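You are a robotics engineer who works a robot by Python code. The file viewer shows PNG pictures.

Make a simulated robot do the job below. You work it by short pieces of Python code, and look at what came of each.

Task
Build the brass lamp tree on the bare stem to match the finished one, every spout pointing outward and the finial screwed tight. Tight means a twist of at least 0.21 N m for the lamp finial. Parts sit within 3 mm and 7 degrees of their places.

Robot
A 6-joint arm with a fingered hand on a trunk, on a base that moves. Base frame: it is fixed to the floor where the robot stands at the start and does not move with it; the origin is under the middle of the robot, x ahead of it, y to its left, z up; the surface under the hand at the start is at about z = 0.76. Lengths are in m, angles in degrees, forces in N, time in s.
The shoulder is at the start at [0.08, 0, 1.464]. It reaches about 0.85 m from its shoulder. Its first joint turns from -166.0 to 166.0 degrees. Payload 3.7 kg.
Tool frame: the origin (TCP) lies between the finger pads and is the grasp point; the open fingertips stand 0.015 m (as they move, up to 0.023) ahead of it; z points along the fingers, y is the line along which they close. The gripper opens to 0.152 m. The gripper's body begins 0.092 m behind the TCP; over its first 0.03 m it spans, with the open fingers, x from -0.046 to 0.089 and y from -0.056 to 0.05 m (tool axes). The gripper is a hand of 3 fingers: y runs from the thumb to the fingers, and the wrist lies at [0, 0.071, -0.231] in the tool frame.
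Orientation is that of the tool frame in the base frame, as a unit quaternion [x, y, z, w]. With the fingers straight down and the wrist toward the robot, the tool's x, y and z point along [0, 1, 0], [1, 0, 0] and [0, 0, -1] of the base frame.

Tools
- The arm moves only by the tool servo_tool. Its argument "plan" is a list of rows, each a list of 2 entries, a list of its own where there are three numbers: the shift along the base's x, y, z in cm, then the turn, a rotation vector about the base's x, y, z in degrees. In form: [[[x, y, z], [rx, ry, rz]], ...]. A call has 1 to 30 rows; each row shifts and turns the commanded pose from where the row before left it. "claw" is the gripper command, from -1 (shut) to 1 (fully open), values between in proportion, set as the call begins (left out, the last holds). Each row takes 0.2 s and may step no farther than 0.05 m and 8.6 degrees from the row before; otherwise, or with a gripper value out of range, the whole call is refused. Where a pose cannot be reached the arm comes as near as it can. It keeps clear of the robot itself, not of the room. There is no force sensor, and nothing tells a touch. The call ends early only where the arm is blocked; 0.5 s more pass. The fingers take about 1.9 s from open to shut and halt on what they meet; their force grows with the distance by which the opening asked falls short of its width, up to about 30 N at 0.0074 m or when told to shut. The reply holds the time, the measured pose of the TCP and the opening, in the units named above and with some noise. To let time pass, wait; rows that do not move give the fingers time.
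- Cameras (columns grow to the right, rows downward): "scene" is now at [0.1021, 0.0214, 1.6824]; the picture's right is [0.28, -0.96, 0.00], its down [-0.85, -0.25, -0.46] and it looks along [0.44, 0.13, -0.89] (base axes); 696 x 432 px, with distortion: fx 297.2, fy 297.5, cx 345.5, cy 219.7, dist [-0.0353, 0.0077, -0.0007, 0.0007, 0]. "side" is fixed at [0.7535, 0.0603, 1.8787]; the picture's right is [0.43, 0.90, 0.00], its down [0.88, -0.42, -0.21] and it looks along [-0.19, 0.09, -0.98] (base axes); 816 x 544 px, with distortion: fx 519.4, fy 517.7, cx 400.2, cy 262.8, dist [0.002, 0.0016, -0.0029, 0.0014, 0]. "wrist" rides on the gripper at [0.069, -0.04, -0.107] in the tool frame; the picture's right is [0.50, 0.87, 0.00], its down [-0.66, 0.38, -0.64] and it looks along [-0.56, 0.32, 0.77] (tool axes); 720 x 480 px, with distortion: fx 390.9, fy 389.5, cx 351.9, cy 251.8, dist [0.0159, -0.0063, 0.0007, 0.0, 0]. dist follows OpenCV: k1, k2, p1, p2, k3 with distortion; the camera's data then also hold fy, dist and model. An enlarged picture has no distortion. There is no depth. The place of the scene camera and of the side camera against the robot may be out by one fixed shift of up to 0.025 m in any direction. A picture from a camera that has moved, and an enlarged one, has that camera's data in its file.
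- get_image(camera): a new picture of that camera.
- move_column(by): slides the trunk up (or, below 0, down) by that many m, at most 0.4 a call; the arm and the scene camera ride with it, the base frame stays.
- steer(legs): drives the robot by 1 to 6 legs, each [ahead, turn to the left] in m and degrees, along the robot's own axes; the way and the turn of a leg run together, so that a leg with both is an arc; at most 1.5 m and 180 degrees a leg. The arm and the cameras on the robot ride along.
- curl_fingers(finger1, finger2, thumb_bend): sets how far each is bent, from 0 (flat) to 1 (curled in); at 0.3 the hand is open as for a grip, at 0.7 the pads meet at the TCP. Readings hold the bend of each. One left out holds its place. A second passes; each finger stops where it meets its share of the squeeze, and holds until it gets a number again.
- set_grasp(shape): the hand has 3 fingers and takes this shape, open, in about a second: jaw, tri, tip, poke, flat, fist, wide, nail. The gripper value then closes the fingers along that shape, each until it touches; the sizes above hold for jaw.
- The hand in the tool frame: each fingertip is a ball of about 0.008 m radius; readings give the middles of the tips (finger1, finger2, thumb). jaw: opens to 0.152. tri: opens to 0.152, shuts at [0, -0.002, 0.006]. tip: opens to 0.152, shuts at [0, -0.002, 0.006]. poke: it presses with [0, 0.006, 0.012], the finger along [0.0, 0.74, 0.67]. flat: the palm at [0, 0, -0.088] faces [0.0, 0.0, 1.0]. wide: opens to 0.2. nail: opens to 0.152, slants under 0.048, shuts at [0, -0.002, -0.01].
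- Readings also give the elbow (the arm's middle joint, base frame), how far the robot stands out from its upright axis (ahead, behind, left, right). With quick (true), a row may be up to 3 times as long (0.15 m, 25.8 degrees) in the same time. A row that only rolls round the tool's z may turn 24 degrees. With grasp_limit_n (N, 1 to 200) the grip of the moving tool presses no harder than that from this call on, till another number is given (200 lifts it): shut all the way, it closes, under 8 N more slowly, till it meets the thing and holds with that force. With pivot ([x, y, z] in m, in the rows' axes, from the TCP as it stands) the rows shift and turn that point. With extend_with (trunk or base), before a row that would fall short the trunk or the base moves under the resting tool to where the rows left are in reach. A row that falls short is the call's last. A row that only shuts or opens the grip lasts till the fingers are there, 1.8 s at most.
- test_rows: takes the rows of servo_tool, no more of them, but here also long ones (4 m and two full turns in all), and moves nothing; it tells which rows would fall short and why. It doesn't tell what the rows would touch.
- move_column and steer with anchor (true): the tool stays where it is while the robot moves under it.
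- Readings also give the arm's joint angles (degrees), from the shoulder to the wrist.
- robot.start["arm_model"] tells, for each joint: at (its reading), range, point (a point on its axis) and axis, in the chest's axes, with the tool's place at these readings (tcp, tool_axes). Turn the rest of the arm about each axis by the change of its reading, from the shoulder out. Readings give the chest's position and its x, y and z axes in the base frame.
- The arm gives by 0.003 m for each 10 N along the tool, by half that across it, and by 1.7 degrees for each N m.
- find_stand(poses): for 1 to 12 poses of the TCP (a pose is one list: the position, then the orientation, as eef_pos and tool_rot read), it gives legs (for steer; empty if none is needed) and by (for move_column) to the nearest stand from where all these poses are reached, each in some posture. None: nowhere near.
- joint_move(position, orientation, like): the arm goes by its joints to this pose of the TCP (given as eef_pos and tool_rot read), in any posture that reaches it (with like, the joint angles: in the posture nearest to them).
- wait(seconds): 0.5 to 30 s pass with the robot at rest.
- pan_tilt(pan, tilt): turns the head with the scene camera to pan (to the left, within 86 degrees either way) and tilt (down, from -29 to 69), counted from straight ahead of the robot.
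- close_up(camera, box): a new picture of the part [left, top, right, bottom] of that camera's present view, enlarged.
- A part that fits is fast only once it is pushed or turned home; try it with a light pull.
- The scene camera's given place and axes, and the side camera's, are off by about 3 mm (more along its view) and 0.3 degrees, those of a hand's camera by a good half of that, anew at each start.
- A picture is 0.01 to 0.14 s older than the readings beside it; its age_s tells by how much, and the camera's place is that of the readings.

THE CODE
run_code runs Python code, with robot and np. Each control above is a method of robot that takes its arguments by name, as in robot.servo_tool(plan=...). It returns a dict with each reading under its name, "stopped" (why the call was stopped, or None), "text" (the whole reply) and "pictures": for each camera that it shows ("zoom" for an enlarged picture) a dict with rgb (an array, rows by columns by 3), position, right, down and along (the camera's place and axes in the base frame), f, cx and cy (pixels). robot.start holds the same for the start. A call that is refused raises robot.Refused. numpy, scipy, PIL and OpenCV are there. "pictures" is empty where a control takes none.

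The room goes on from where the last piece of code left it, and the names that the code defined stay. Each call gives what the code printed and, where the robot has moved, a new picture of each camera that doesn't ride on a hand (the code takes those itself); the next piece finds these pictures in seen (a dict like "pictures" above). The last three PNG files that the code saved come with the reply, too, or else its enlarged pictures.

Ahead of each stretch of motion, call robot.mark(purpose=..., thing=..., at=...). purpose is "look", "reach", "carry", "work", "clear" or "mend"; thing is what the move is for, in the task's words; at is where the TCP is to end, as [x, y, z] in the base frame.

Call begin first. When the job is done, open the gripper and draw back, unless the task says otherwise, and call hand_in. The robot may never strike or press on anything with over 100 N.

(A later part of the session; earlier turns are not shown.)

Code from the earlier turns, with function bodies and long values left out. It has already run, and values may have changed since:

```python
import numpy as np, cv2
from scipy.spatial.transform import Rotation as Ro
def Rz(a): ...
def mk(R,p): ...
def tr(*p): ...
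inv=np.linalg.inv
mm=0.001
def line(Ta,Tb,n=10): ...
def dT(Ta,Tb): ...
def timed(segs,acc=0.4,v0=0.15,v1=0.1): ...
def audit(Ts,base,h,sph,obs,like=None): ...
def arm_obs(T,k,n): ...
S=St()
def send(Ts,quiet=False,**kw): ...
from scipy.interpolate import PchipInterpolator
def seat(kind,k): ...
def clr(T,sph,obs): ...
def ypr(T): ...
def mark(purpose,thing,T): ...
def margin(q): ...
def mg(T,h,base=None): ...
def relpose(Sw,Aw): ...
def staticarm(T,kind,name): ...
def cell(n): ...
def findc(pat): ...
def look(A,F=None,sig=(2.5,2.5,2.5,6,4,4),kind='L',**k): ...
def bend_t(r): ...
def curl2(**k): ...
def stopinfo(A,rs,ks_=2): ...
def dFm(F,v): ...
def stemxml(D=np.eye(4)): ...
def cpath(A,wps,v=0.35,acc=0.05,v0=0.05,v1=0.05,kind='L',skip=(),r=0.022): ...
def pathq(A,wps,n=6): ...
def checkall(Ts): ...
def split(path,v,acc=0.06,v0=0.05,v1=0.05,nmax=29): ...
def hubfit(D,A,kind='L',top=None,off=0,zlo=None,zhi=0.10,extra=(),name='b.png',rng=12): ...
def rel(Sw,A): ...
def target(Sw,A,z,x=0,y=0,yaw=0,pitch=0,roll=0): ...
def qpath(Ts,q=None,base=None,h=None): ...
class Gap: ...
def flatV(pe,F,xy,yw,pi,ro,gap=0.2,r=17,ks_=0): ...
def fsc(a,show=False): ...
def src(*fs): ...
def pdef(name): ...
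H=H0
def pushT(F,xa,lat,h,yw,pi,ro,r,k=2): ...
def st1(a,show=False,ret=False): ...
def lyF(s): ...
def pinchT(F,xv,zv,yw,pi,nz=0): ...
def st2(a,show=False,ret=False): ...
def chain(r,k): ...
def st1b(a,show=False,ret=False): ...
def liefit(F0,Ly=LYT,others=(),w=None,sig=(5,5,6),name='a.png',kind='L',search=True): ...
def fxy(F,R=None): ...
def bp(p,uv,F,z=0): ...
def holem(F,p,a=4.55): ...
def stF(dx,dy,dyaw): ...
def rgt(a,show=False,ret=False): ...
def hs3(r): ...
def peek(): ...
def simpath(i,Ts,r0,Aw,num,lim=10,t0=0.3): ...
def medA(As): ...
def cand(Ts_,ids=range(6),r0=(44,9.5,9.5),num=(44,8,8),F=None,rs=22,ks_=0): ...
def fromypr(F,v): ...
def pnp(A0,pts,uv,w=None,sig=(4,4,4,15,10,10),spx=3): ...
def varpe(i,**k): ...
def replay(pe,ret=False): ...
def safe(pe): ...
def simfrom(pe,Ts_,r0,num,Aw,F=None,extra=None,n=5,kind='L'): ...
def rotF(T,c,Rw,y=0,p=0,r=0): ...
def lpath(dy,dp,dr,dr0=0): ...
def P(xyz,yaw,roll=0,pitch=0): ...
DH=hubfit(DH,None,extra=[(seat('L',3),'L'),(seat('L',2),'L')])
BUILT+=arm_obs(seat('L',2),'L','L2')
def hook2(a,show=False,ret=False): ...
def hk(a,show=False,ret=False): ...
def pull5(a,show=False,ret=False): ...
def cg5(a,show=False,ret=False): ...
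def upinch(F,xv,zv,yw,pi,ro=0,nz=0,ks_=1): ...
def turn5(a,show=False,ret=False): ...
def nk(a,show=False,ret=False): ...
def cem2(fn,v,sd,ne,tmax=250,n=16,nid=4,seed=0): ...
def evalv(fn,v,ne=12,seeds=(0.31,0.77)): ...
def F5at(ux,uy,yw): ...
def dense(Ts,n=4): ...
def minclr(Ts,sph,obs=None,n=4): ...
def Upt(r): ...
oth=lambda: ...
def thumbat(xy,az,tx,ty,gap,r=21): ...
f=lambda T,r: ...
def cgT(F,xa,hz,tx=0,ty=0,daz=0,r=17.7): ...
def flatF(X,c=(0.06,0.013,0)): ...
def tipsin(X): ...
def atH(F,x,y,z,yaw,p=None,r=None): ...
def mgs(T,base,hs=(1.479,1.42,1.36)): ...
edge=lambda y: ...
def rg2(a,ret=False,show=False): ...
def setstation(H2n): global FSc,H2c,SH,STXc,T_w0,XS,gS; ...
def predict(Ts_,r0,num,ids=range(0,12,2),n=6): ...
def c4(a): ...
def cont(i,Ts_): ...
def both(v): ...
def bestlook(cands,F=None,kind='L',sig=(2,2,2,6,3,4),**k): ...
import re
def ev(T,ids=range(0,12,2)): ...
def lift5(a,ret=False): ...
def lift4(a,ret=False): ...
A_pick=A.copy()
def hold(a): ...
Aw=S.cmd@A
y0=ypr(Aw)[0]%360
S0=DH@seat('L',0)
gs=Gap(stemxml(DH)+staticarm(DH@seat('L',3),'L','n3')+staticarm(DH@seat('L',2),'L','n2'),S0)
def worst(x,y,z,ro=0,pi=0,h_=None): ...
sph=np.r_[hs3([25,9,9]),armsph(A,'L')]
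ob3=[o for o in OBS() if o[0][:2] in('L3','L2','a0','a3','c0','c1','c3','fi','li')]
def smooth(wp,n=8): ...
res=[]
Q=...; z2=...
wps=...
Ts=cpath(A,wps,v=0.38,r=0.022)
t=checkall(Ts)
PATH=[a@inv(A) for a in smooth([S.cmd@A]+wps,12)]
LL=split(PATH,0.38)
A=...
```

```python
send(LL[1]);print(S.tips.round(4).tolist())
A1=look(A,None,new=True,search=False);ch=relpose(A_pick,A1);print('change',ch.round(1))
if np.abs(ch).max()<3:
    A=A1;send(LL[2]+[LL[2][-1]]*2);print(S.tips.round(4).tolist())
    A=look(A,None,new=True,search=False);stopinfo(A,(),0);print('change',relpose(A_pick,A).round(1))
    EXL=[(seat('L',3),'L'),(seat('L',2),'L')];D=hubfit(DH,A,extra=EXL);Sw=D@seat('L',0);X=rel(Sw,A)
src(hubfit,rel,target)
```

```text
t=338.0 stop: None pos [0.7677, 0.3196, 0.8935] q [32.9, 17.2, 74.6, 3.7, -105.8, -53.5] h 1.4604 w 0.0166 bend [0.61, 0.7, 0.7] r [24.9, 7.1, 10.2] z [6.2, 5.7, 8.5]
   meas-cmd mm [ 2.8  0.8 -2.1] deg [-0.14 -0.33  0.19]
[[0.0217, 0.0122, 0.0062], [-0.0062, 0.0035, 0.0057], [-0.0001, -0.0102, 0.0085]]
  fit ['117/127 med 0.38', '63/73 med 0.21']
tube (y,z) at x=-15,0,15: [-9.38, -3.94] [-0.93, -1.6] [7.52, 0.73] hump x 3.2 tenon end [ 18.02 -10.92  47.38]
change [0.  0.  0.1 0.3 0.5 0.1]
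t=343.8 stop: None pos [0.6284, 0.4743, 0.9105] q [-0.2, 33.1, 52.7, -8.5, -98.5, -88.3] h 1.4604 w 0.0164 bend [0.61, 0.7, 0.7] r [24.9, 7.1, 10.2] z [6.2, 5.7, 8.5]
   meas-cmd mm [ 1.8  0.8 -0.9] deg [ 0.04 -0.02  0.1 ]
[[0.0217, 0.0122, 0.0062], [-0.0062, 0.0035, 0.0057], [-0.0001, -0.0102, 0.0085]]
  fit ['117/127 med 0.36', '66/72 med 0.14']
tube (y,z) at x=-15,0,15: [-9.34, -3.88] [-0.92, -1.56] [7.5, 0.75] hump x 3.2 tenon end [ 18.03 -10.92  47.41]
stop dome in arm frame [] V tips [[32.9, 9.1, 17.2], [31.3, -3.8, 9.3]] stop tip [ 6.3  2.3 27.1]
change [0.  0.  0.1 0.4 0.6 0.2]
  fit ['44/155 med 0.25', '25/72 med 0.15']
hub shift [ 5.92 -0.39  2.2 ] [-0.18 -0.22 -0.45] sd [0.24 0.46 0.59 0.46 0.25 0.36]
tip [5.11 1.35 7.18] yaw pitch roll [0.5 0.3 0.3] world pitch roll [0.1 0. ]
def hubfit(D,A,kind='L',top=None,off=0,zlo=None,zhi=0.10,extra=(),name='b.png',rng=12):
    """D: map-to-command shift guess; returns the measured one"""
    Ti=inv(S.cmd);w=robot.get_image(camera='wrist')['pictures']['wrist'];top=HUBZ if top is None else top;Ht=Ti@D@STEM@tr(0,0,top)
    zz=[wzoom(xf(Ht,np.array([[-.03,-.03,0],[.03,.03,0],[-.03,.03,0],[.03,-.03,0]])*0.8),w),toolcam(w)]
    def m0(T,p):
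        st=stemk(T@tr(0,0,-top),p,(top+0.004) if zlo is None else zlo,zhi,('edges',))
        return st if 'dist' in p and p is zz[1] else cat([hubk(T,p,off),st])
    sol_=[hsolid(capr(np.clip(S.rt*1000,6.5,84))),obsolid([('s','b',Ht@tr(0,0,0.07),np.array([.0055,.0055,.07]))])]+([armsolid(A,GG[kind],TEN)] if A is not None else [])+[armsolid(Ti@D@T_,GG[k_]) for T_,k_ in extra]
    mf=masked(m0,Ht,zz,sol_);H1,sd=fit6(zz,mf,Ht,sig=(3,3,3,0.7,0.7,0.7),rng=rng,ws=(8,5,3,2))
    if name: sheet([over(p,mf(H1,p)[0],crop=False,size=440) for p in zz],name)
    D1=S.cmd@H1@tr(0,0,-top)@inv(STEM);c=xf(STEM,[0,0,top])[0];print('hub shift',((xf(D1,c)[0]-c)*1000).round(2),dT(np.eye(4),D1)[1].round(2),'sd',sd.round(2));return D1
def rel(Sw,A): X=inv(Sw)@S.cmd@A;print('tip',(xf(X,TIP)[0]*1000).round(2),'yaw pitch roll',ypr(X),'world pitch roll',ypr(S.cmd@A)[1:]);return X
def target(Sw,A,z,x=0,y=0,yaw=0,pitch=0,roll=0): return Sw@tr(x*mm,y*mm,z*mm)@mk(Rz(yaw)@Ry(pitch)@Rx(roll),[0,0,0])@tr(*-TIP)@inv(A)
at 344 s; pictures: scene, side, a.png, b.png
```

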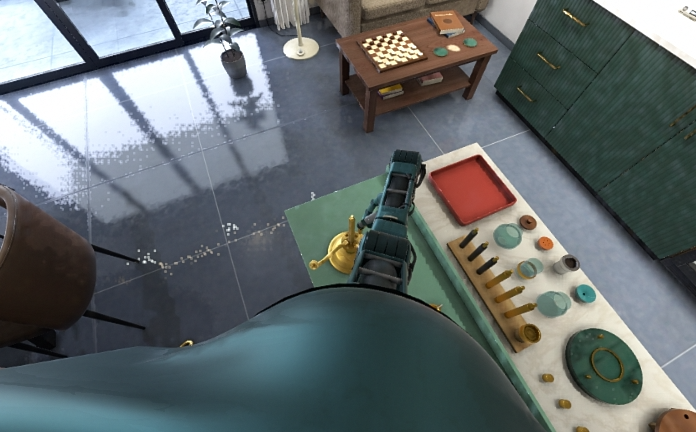

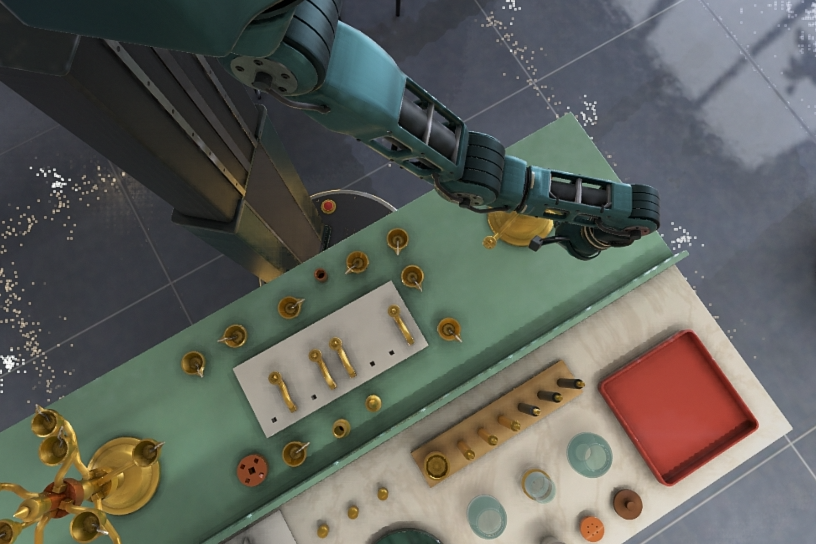

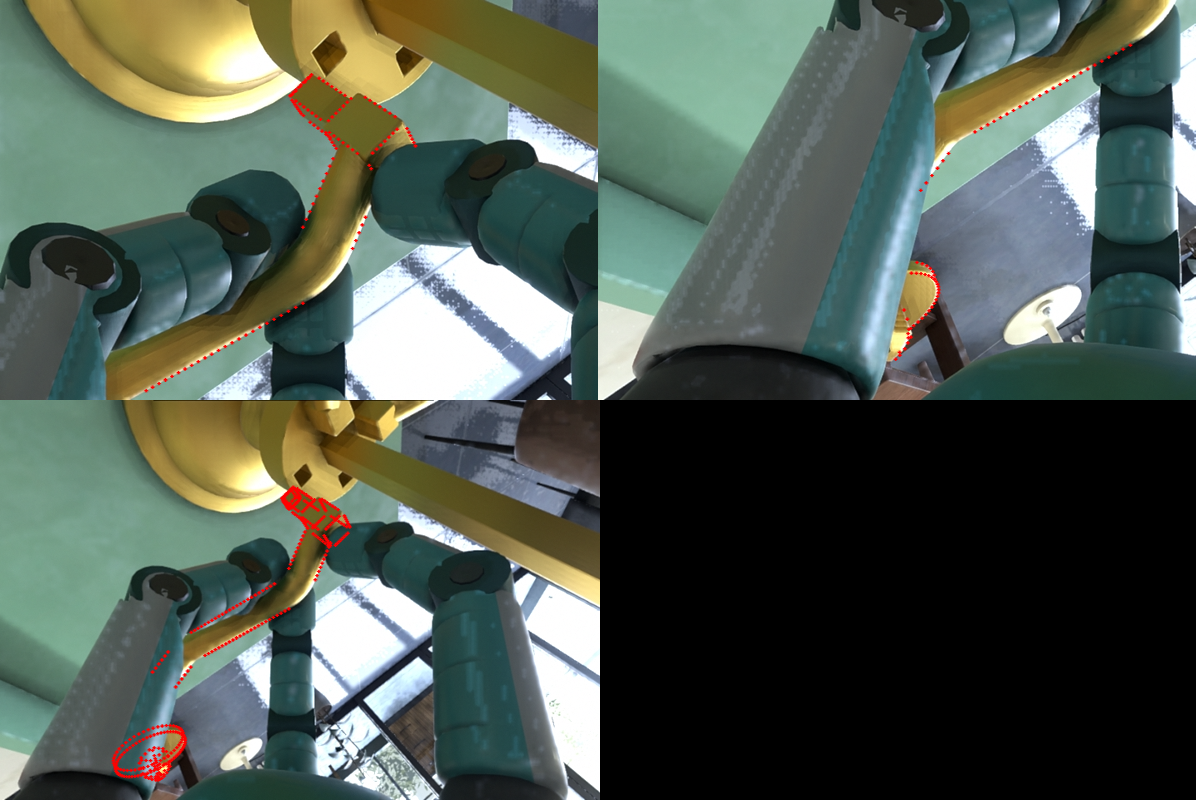

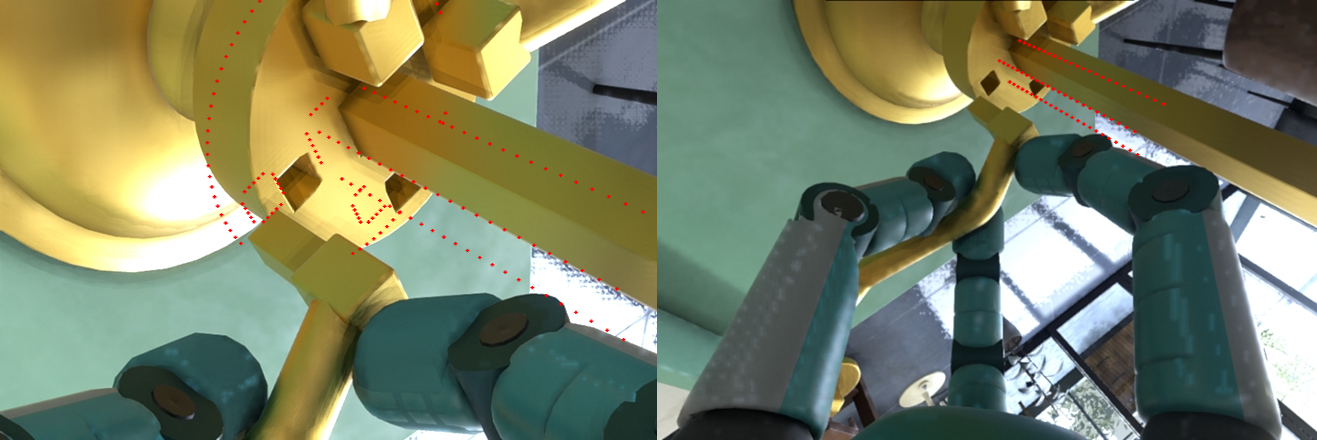

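```python
import io,contextlib
def besthub(D0,A,ds=((0,0,0),(-4,0,0),(4,0,0),(0,4,0),(0,-4,0),(-4,-3,0),(-4,3,0),(0,0,-3),(0,0,3)),**k):
    res=[]
    for d in ds:
        b=io.StringIO()
        with contextlib.redirect_stdout(b): D1=hubfit(tr(*np.array(d)*mm)@D0,A,name=None,**k)
        n=[tuple(map(int,x)) for x in re.findall(r'(\d+)/(\d+) med',b.getvalue())];res.append((sum(a for a,_ in n)/sum(t for _,t in n),D1))
    res.sort(key=lambda a:-a[0]);print([round(r[0],2) for r in res]);S.okh=res[0][0];return hubfit(res[0][1],A,rng=3,**k)
D=besthub(np.eye(4),A,extra=EXL);Sw=D@seat('L',0);X=rel(Sw,A)
```

```text
[0.91, 0.91, 0.91, 0.89, 0.89, 0.68, 0.67, 0.32, 0.31]
  fit ['135/156 med 0.28', '72/72 med 0.20']
hub shift [-3.33  0.16  1.87] [-0.23 -0.24  0.21] sd [0.16 0.29 0.38 0.23 0.14 0.17]
tip [13.57 -2.77  7.47] yaw pitch roll [-0.2  0.3  0.3] world pitch roll [0.1 0. ]
at 344 s; pictures: b.png
```

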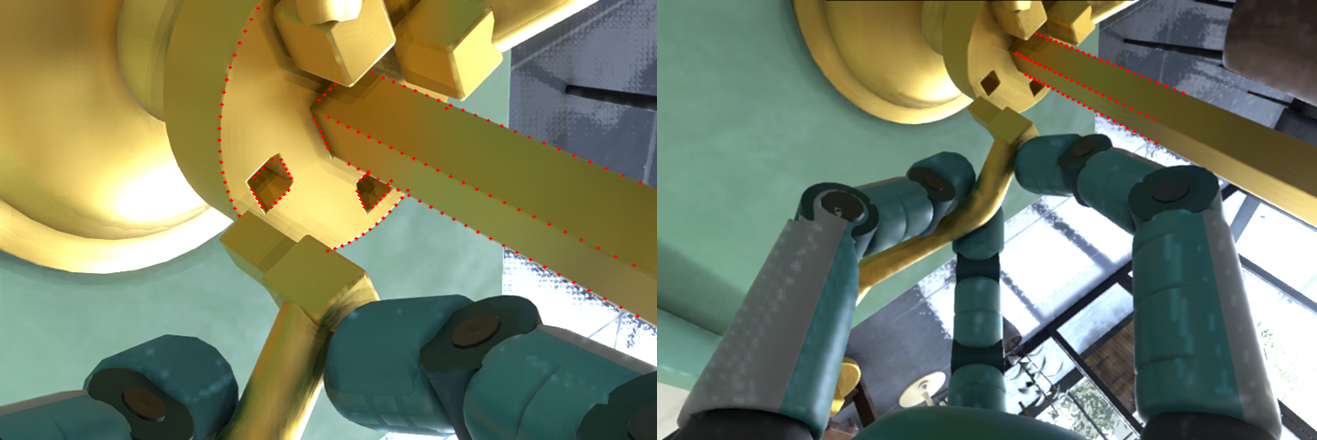

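```python
DH=D;gs=Gap(stemxml(DH)+staticarm(DH@seat('L',3),'L','n3')+staticarm(DH@seat('L',2),'L','n2'),Sw)
T=target(Sw,A,2.5,x=0.4,pitch=0.8);print(gs(T,[24.9,8,10],('ns','n3','n2')),mg(T,H),mg(dFm(Sw,[0,0,-24])@T,H))
send(timed([(smooth([S.cmd,target(Sw,A,5.0,x=5,y=-0.9,pitch=0.6),T],6),0.1)],acc=0.04,v0=0.04,v1=0.02)+[T]*2);print(S.tips.round(4).tolist())
A=look(A,None,search=False);print('change',relpose(A_pick,A).round(1));DH=besthub(DH,A,ds=((0,0,0),(2,0,0),(-2,0,0)),extra=EXL);Sw=DH@seat('L',0);X=rel(Sw,A)
```

```text
{'ns': 3.0, 'n3': 30.0, 'n2': 30.0} 15 19
t=345.2 stop: None pos [0.6144, 0.4716, 0.9042] q [-1.5, 31.4, 54.4, -8.3, -99.2, -87.1] h 1.4604 w 0.0164 bend [0.61, 0.7, 0.7] r [24.9, 7.1, 10.2] z [6.2, 5.7, 8.5]
   meas-cmd mm [ 0.8 -0.2 -1.9] deg [ 0.23 -0.13 -0.22]
[[0.0217, 0.0122, 0.0062], [-0.0062, 0.0035, 0.0057], [-0.0001, -0.0102, 0.0085]]
  fit ['119/127 med 0.27', '65/72 med 0.15']
tube (y,z) at x=-15,0,15: [-9.3, -3.82] [-0.88, -1.5] [7.54, 0.81] hump x 3.2 tenon end [ 17.97 -10.89  47.47]
change [0.  0.1 0.  0.4 0.6 0.2]
[0.86, 0.86, 0.82]
  fit ['123/146 med 0.37', '58/58 med 0.13']
hub shift [-2.54  1.2   1.77] [0.07 0.28 0.39] sd [0.08 0.17 0.21 0.22 0.12 0.22]
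tip [-0.71 -0.66  2.68] yaw pitch roll [-0.2  0.4 -0.4] world pitch roll [ 0.7 -0.3]
at 345 s; pictures: scene, side, a.png, b.png
```

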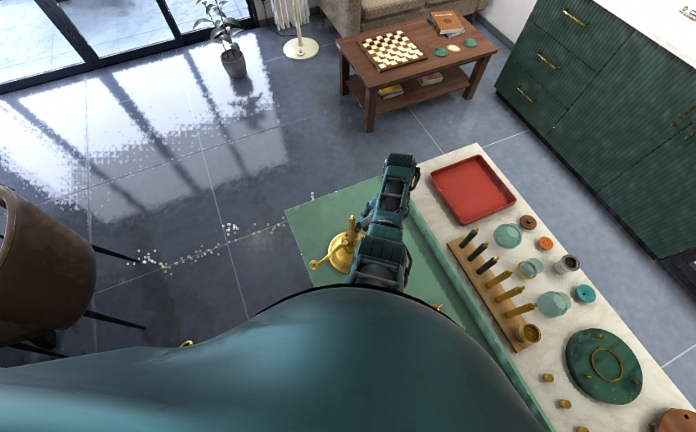

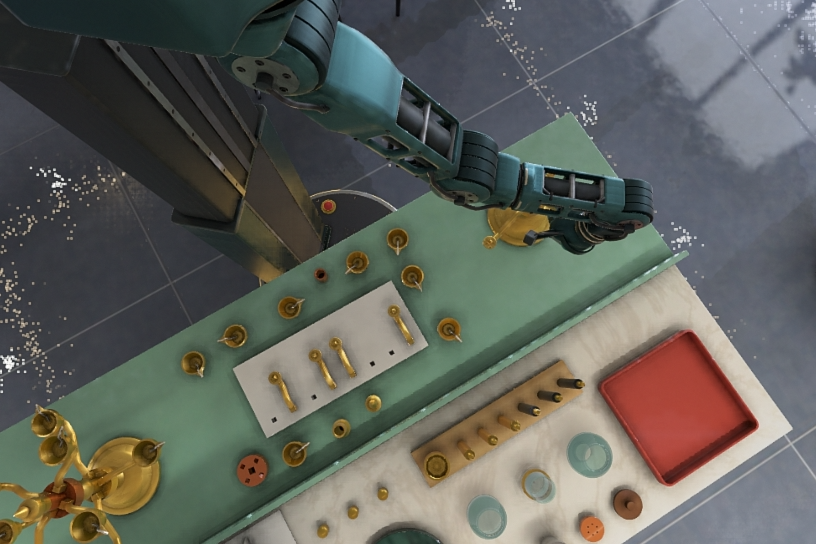

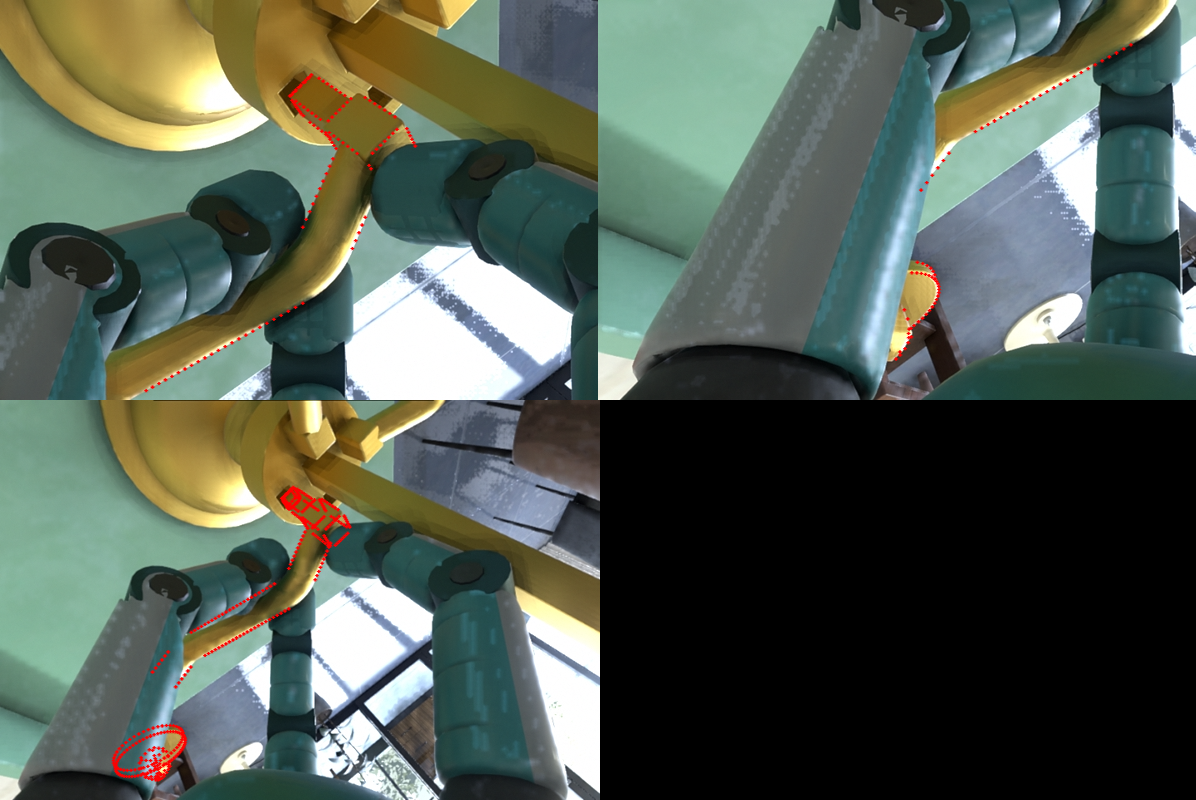

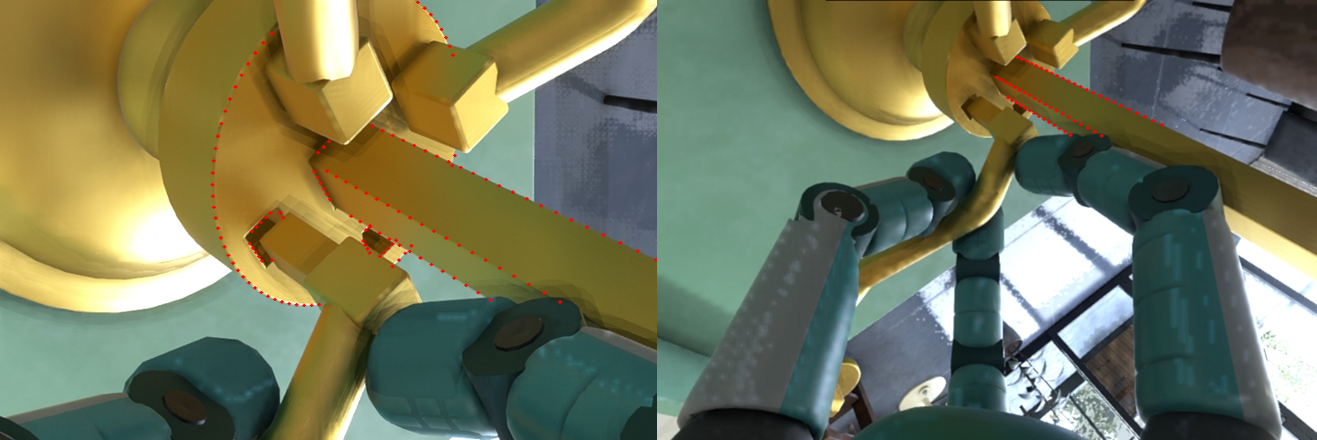

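```python
T1=target(Sw,A,1.8,x=0.0,y=-0.1,pitch=0.5);T2=target(Sw,A,-6,x=0.0,y=-0.1,pitch=0.5)
send(line(S.cmd,T1,2)+line(T1,T2,6)[1:]+[T2]*2);print(S.tips.round(4).tolist())
A=look(A,None,search=False);print('change',relpose(A_pick,A).round(1));stopinfo(A,(),0);DH=besthub(DH,A,ds=((0,0,0),(1.5,0,0),(-1.5,0,0)),extra=EXL);Sw=DH@seat('L',0);X=rel(Sw,A)
```

```text
t=347.3 stop: None pos [0.6142, 0.4714, 0.8958] q [-1.2, 32.3, 50.6, -7.9, -96.4, -87.5] h 1.4604 w 0.0172 bend [0.6, 0.7, 0.69] r [26.8, 8.5, 10.2] z [7.1, 7.6, 5.5]
   meas-cmd mm [ 0.1 -1.  -1.5] deg [0.01 0.13 0.06]
[[0.0231, 0.0136, 0.0071], [-0.0076, 0.0037, 0.0076], [0.0007, -0.0102, 0.0055]]
  fit ['95/128 med 0.33', '65/71 med 0.20']
tube (y,z) at x=-15,0,15: [-9.4, -3.74] [-0.78, -1.42] [7.84, 0.91] hump x 2.9 tenon end [ 18.66 -11.95  46.95]
change [ 0.1 -0.6  0.1 -1.6  0.8  0.3]
stop dome in arm frame [] V tips [[33.0, 10.7, 15.9], [31.7, -5.1, 12.0]] stop tip [ 4.   2.7 27.5]
[0.91, 0.9, 0.88]
  fit ['112/134 med 0.34', '53/54 med 0.19']
hub shift [-2.71  0.98  1.4 ] [ 0.13  0.01 -0.03] sd [0.09 0.19 0.23 0.21 0.12 0.22]
tip [ 0.22 -1.17 -5.68] yaw pitch roll [ 0.5  1.  -1.9] world pitch roll [ 1.  -1.8]
at 347 s; pictures: scene, side, a.png, b.png
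```

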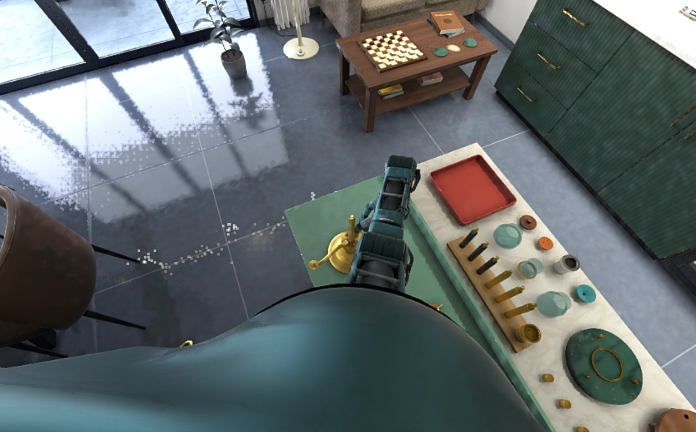

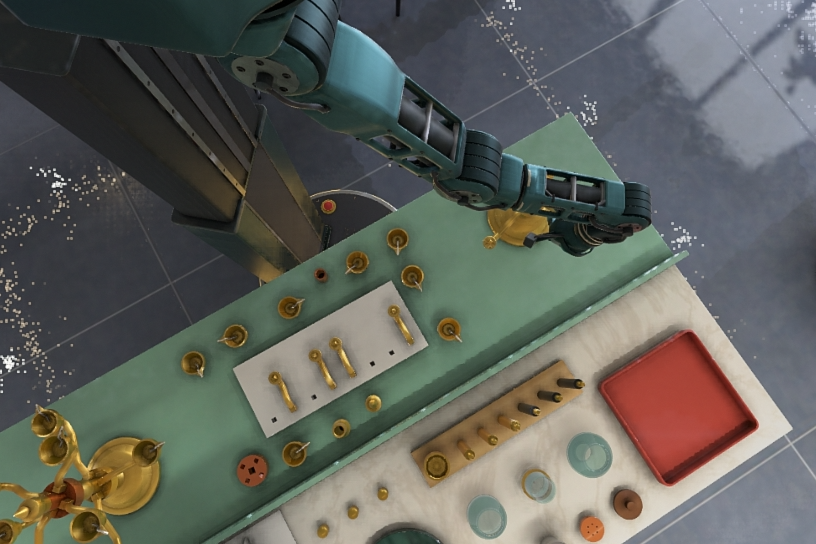

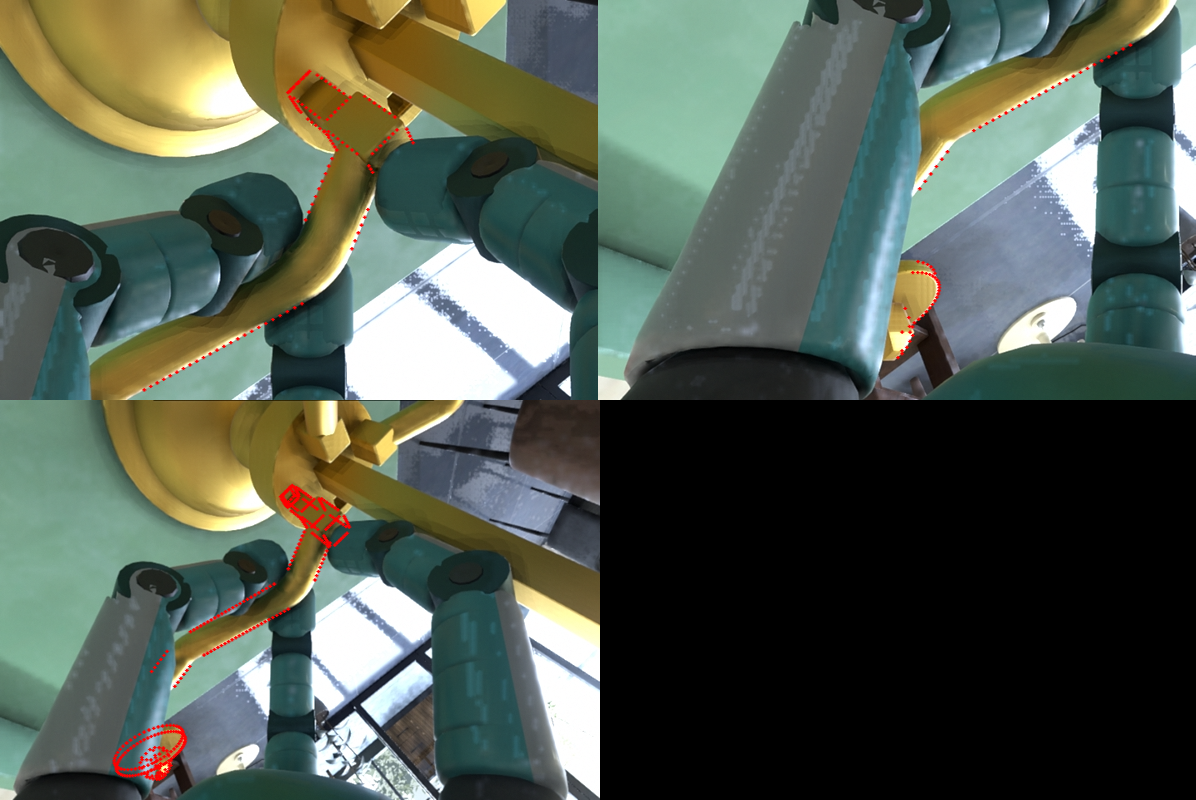

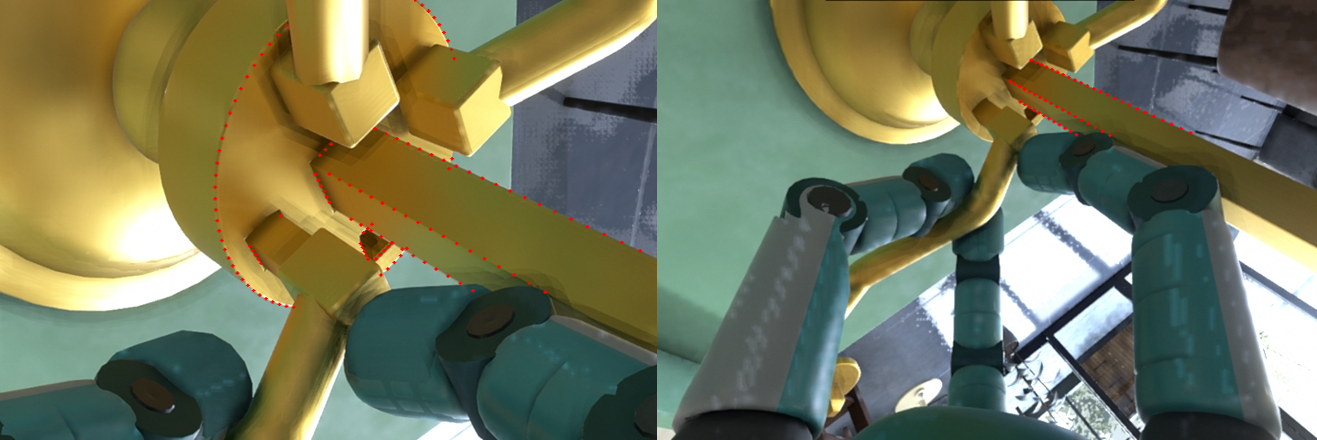

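```python
T2=dFm(Sw,[0,0,-15.0])@S.cmd
send(line(S.cmd,T2,8)+[T2]*2);print(S.tips.round(4).tolist())
A=look(inv(S.cmd)@Sw,None,search=False,tenon=None);print('change',relpose(A_pick,A).round(1));stopinfo(A,(),0);DH=besthub(DH,A,ds=((0,0,0),(1.5,0,0),(-1.5,0,0)),extra=EXL);Sw=DH@seat('L',0);X=rel(Sw,A)
gs=Gap(stemxml(DH)+staticarm(DH@seat('L',3),'L','n3')+staticarm(DH@seat('L',2),'L','n2'),Sw)
for v in([10,-4,42],[12,-8,42],[14,-12,42],[16,-16,42]):
    print(v,[gs(dFm(Sw,np.array(v)*u-[0,0,2])@S.cmd,[25,26,26],Aw=Sw) for u in(0.0,0.15,0.3,0.45,0.6,1)])
```

```text
t=349.8 stop: None pos [0.6149, 0.4725, 0.8817] q [-1.2, 33.8, 44.7, -7.8, -92.0, -86.9] h 1.4604 w 0.0179 bend [0.6, 0.7, 0.68] r [25.7, 8.6, 10.2] z [6.4, 7.0, 5.5]
   meas-cmd mm [ 0.8  0.  -0.6] deg [0.14 0.2  0.08]
[[0.0222, 0.013, 0.0064], [-0.0071, 0.0048, 0.007], [0.0007, -0.0102, 0.0055]]
  fit ['70/85 med 0.56', '65/92 med 0.51']
tube (y,z) at x=-15,0,15: [-8.26, -4.17] [0.3, -1.15] [8.85, 1.87] hump x 3.6 tenon end [ 17.29 -10.97  47.99]
change [-0.3  1.  -0.6 -1.  -1.4 -0.6]
stop dome in arm frame [] V tips [[33.4, 10.1, 16.4], [32.7, -6.1, 11.4]] stop tip [ 6.7  1.1 28. ]
[0.92, 0.88, 0.87]
  fit ['95/106 med 0.47', '42/45 med 0.25']
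hub shift [-2.75  1.55  0.46] [-0.23 -0.69 -0.44] sd [0.13 0.2  0.23 0.18 0.13 0.22]
tip [  0.22   0.48 -20.61] yaw pitch roll [ 0.1 -0.7 -0.8] world pitch roll [-1.2 -1.2]
[10, -4, 42] [{'part': -3.4, 'ns': 3.0, 'n3': 17.4, 'n2': 30.0}, {'part': 1.3, 'ns': 4.5, 'n3': 20.7, 'n2': 30.0}, {'part': 6.0, 'ns': 6.0, 'n3': 24.7, 'n2': 30.0}, {'part': 5.0, 'ns': 7.5, 'n3': 29.3, 'n2': 30.0}, {'part': 6.0, 'ns': 9.0, 'n3': 30.0, 'n2': 30.0}, {'part': 15.9, 'ns': 13.1, 'n3': 30.0, 'n2': 30.0}]
[12, -8, 42] [{'part': -3.4, 'ns': 3.0, 'n3': 17.4, 'n2': 30.0}, {'part': 1.1, 'ns': 4.8, 'n3': 20.6, 'n2': 30.0}, {'part': 5.7, 'ns': 6.6, 'n3': 24.6, 'n2': 30.0}, {'part': 6.8, 'ns': 8.5, 'n3': 29.2, 'n2': 30.0}, {'part': 8.5, 'ns': 10.4, 'n3': 30.0, 'n2': 30.0}, {'part': 19.3, 'ns': 15.7, 'n3': 30.0, 'n2': 30.0}]
[14, -12, 42] [{'part': -3.4, 'ns': 3.0, 'n3': 17.4, 'n2': 30.0}, {'part': 0.9, 'ns': 5.1, 'n3': 20.5, 'n2': 30.0}, {'part': 5.4, 'ns': 7.3, 'n3': 24.5, 'n2': 30.0}, {'part': 8.6, 'ns': 9.6, 'n3': 29.2, 'n2': 30.0}, {'part': 10.9, 'ns': 12.0, 'n3': 30.0, 'n2': 30.0}, {'part': 22.8, 'ns': 18.8, 'n3': 30.0, 'n2': 30.0}]
[16, -16, 42] [{'part': -3.4, 'ns': 3.0, 'n3': 17.4, 'n2': 30.0}, {'part': 0.7, 'ns': 5.4, 'n3': 20.4, 'n2': 30.0}, {'part': 5.2, 'ns': 8.0, 'n3': 24.4, 'n2': 30.0}, {'part': 9.9, 'ns': 10.9, 'n3': 29.3, 'n2': 30.0}, {'part': 12.9, 'ns': 13.9, 'n3': 30.0, 'n2': 30.0}, {'part': 26.3, 'ns': 22.2, 'n3': 30.0, 'n2': 30.0}]
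at 350 s; pictures: scene, side, a.png, b.png
```

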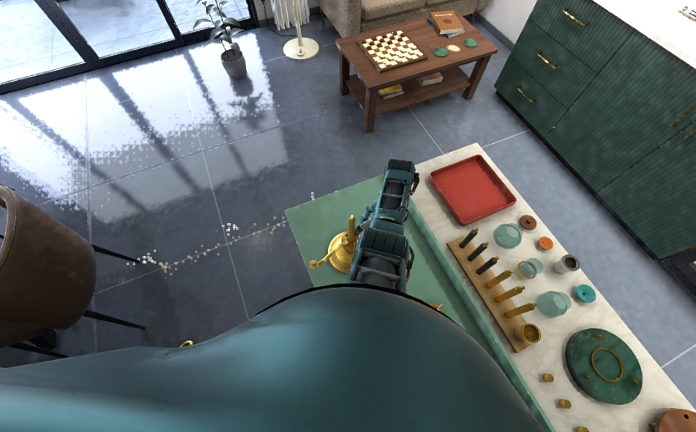

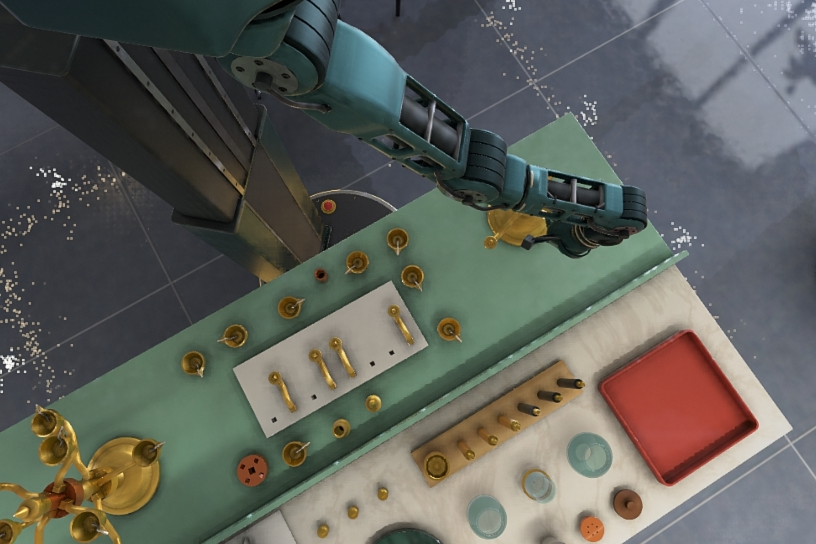

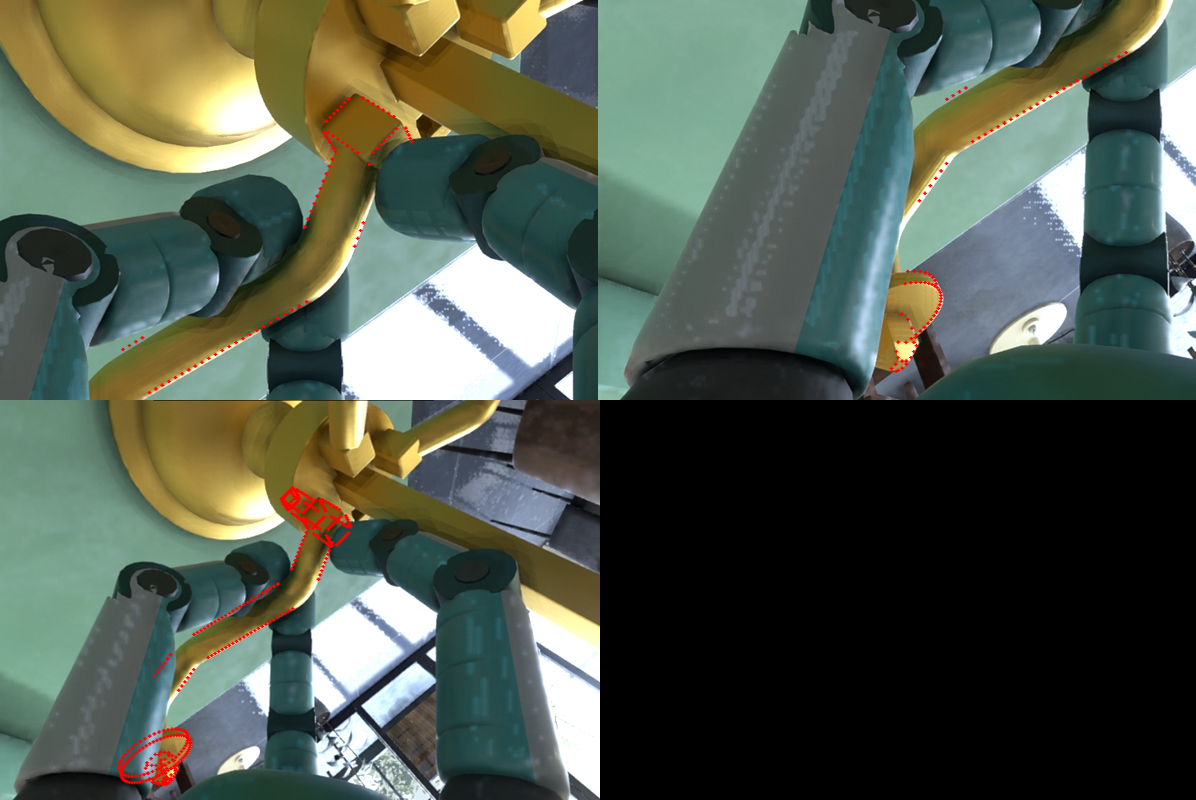

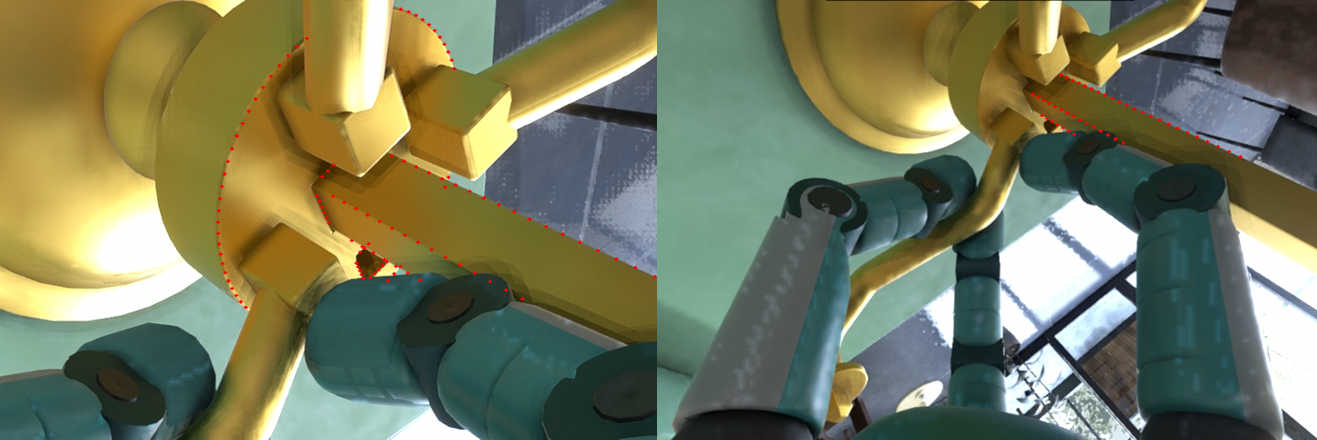

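```python
T2=dFm(Sw,[0.3,0,-1.5])@S.cmd;mark('work','long arm',T2)
send(line(S.cmd,T2,2)+[T2]);print(S.tips.round(4).tolist())
Tc_=dFm(Sw,[16,-14,42])@S.cmd;mark('clear','long arm',Tc_)
curl2(finger1=bend_t(26.5),finger2=bend_t(26),thumb_bend=bend_t(26))
send(timed([(smooth([S.cmd,dFm(Sw,[1.5,-1.8,8])@S.cmd,Tc_],6),0.25)],acc=0.08,v0=0.05,v1=0.08)+[Tc_]);print(S.tips.round(4).tolist())
EXL=[(seat('L',3),'L'),(seat('L',2),'L'),(seat('L',0),'L')]
DH=besthub(DH,None,ds=((0,0,0),(2,0,0),(-2,0,0)),extra=EXL);Sw=DH@seat('L',0);A=look(inv(S.cmd)@Sw,None,search=False,tenon=None);X=rel(Sw,A)
BUILT+=arm_obs(seat('L',0),'L','L0')
```

```text
t=350.6 stop: None pos [0.6154, 0.4725, 0.8814] q [-1.1, 34.0, 44.1, -7.7, -91.6, -86.9] h 1.4604 w 0.0176 bend [0.6, 0.69, 0.7] r [28.0, 10.3, 9.6] z [6.6, 6.2, 6.7]
   meas-cmd mm [ 1.  -0.1  0.6] deg [-0.01  0.15 -0.04]
[[0.0239, 0.0146, 0.0066], [-0.0089, 0.0051, 0.0062], [0.0005, -0.0096, 0.0067]]
t=351.9 stop: None pos [0.6168, 0.4727, 0.8814] q [-1.1, 34.2, 44.1, -7.7, -91.7, -87.0] h 1.4604 w 0.03 bend [0.6, 0.63, 0.62] r [26.7, 20.6, 24.8] z [6.6, 5.5, 6.2]
[[0.0233, 0.013, 0.0066], [-0.0178, 0.0103, 0.0055], [0.0007, -0.0248, 0.0062]] meas-cmd [2.4 0.1 0.6]
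t=353.5 stop: None pos [0.6357, 0.4655, 0.9215] q [1.1, 32.5, 55.9, -8.7, -101.3, -90.6] h 1.4590 w 0.03 bend [0.61, 0.61, 0.61] r [25.3, 24.7, 26.2] z [7.9, 6.0, 6.3]
   meas-cmd mm [ 1.9  0.4 -1.6] deg [ 0.03 -0.14  0.14]
[[0.0221, 0.0124, 0.0079], [-0.0218, 0.0117, 0.006], [0.0004, -0.0262, 0.0063]]
[0.89, 0.89, 0.88]
  fit ['125/147 med 0.32', '72/72 med 0.15']
hub shift [-3.09  0.75  2.17] [-0.2  -0.13 -0.06] sd [0.19 0.32 0.4  0.25 0.15 0.22]
  fit ['86/98 med 0.21', '133/141 med 0.19']
tube (y,z) at x=-15,0,15: [-12.34, 39.76] [-3.66, 42.03] [5.03, 44.3] hump x 1.4 tenon end [ 16.47 -14.21  90.75]
tip [  0.08  -0.31 -18.79] yaw pitch roll [-0.2  1.2  0.3] world pitch roll [1.2 0. ]
at 353 s; pictures: scene, side, b.png, a.png
```

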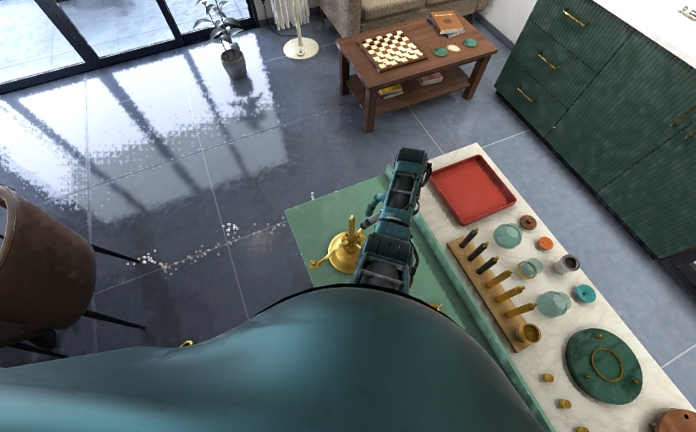

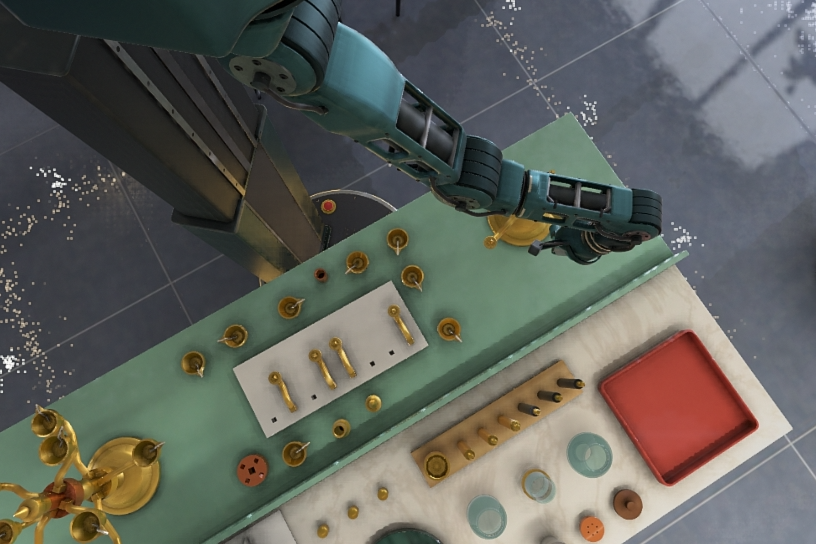

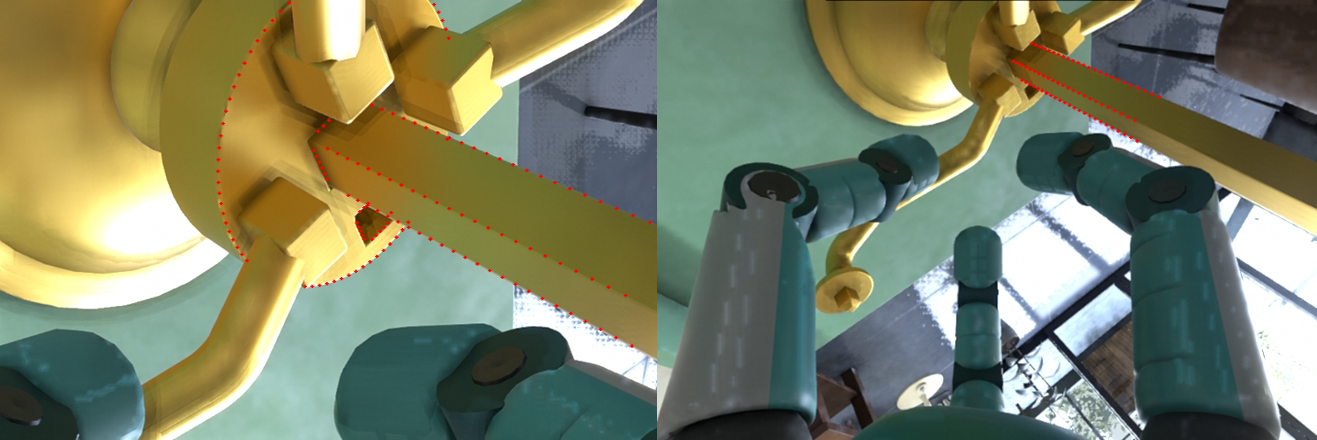

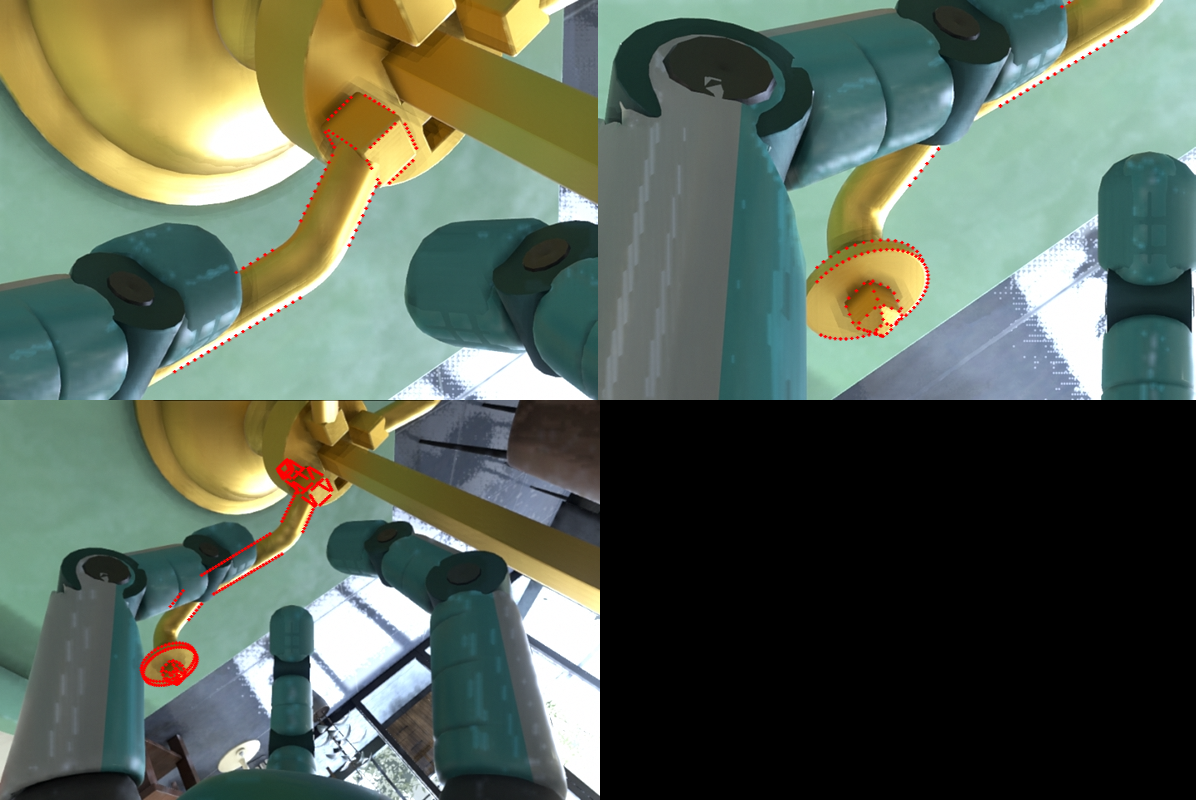

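```python
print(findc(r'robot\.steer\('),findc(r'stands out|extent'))
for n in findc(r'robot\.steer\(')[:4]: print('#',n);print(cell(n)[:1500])
z=robot.close_up(camera='side',box=[321,10,441,110]);print(z['text'][:1500])
from PIL import Image
Image.fromarray(z['pictures']['zoom']['rgb']).save('a.png')
```

```text
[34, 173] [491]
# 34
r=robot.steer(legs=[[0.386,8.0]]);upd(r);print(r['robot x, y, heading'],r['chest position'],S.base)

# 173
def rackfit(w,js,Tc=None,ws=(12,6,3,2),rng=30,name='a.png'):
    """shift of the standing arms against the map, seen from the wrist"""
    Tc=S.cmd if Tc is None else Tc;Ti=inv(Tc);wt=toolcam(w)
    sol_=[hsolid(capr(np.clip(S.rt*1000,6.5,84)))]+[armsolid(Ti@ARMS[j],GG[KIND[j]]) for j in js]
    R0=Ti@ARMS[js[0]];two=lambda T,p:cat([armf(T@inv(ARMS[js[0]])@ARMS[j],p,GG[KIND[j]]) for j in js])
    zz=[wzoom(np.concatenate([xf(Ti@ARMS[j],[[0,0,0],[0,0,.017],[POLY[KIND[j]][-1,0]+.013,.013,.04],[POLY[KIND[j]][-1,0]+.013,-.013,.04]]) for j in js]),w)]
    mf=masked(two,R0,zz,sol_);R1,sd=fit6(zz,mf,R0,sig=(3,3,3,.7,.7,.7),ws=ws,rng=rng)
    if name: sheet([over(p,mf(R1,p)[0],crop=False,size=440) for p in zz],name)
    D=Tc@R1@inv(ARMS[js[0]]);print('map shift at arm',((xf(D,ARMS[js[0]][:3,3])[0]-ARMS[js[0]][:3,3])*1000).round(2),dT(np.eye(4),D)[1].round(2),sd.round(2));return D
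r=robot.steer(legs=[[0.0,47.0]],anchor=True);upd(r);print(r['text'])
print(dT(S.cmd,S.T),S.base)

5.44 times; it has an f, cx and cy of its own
at 353 s; pictures: a.png
```

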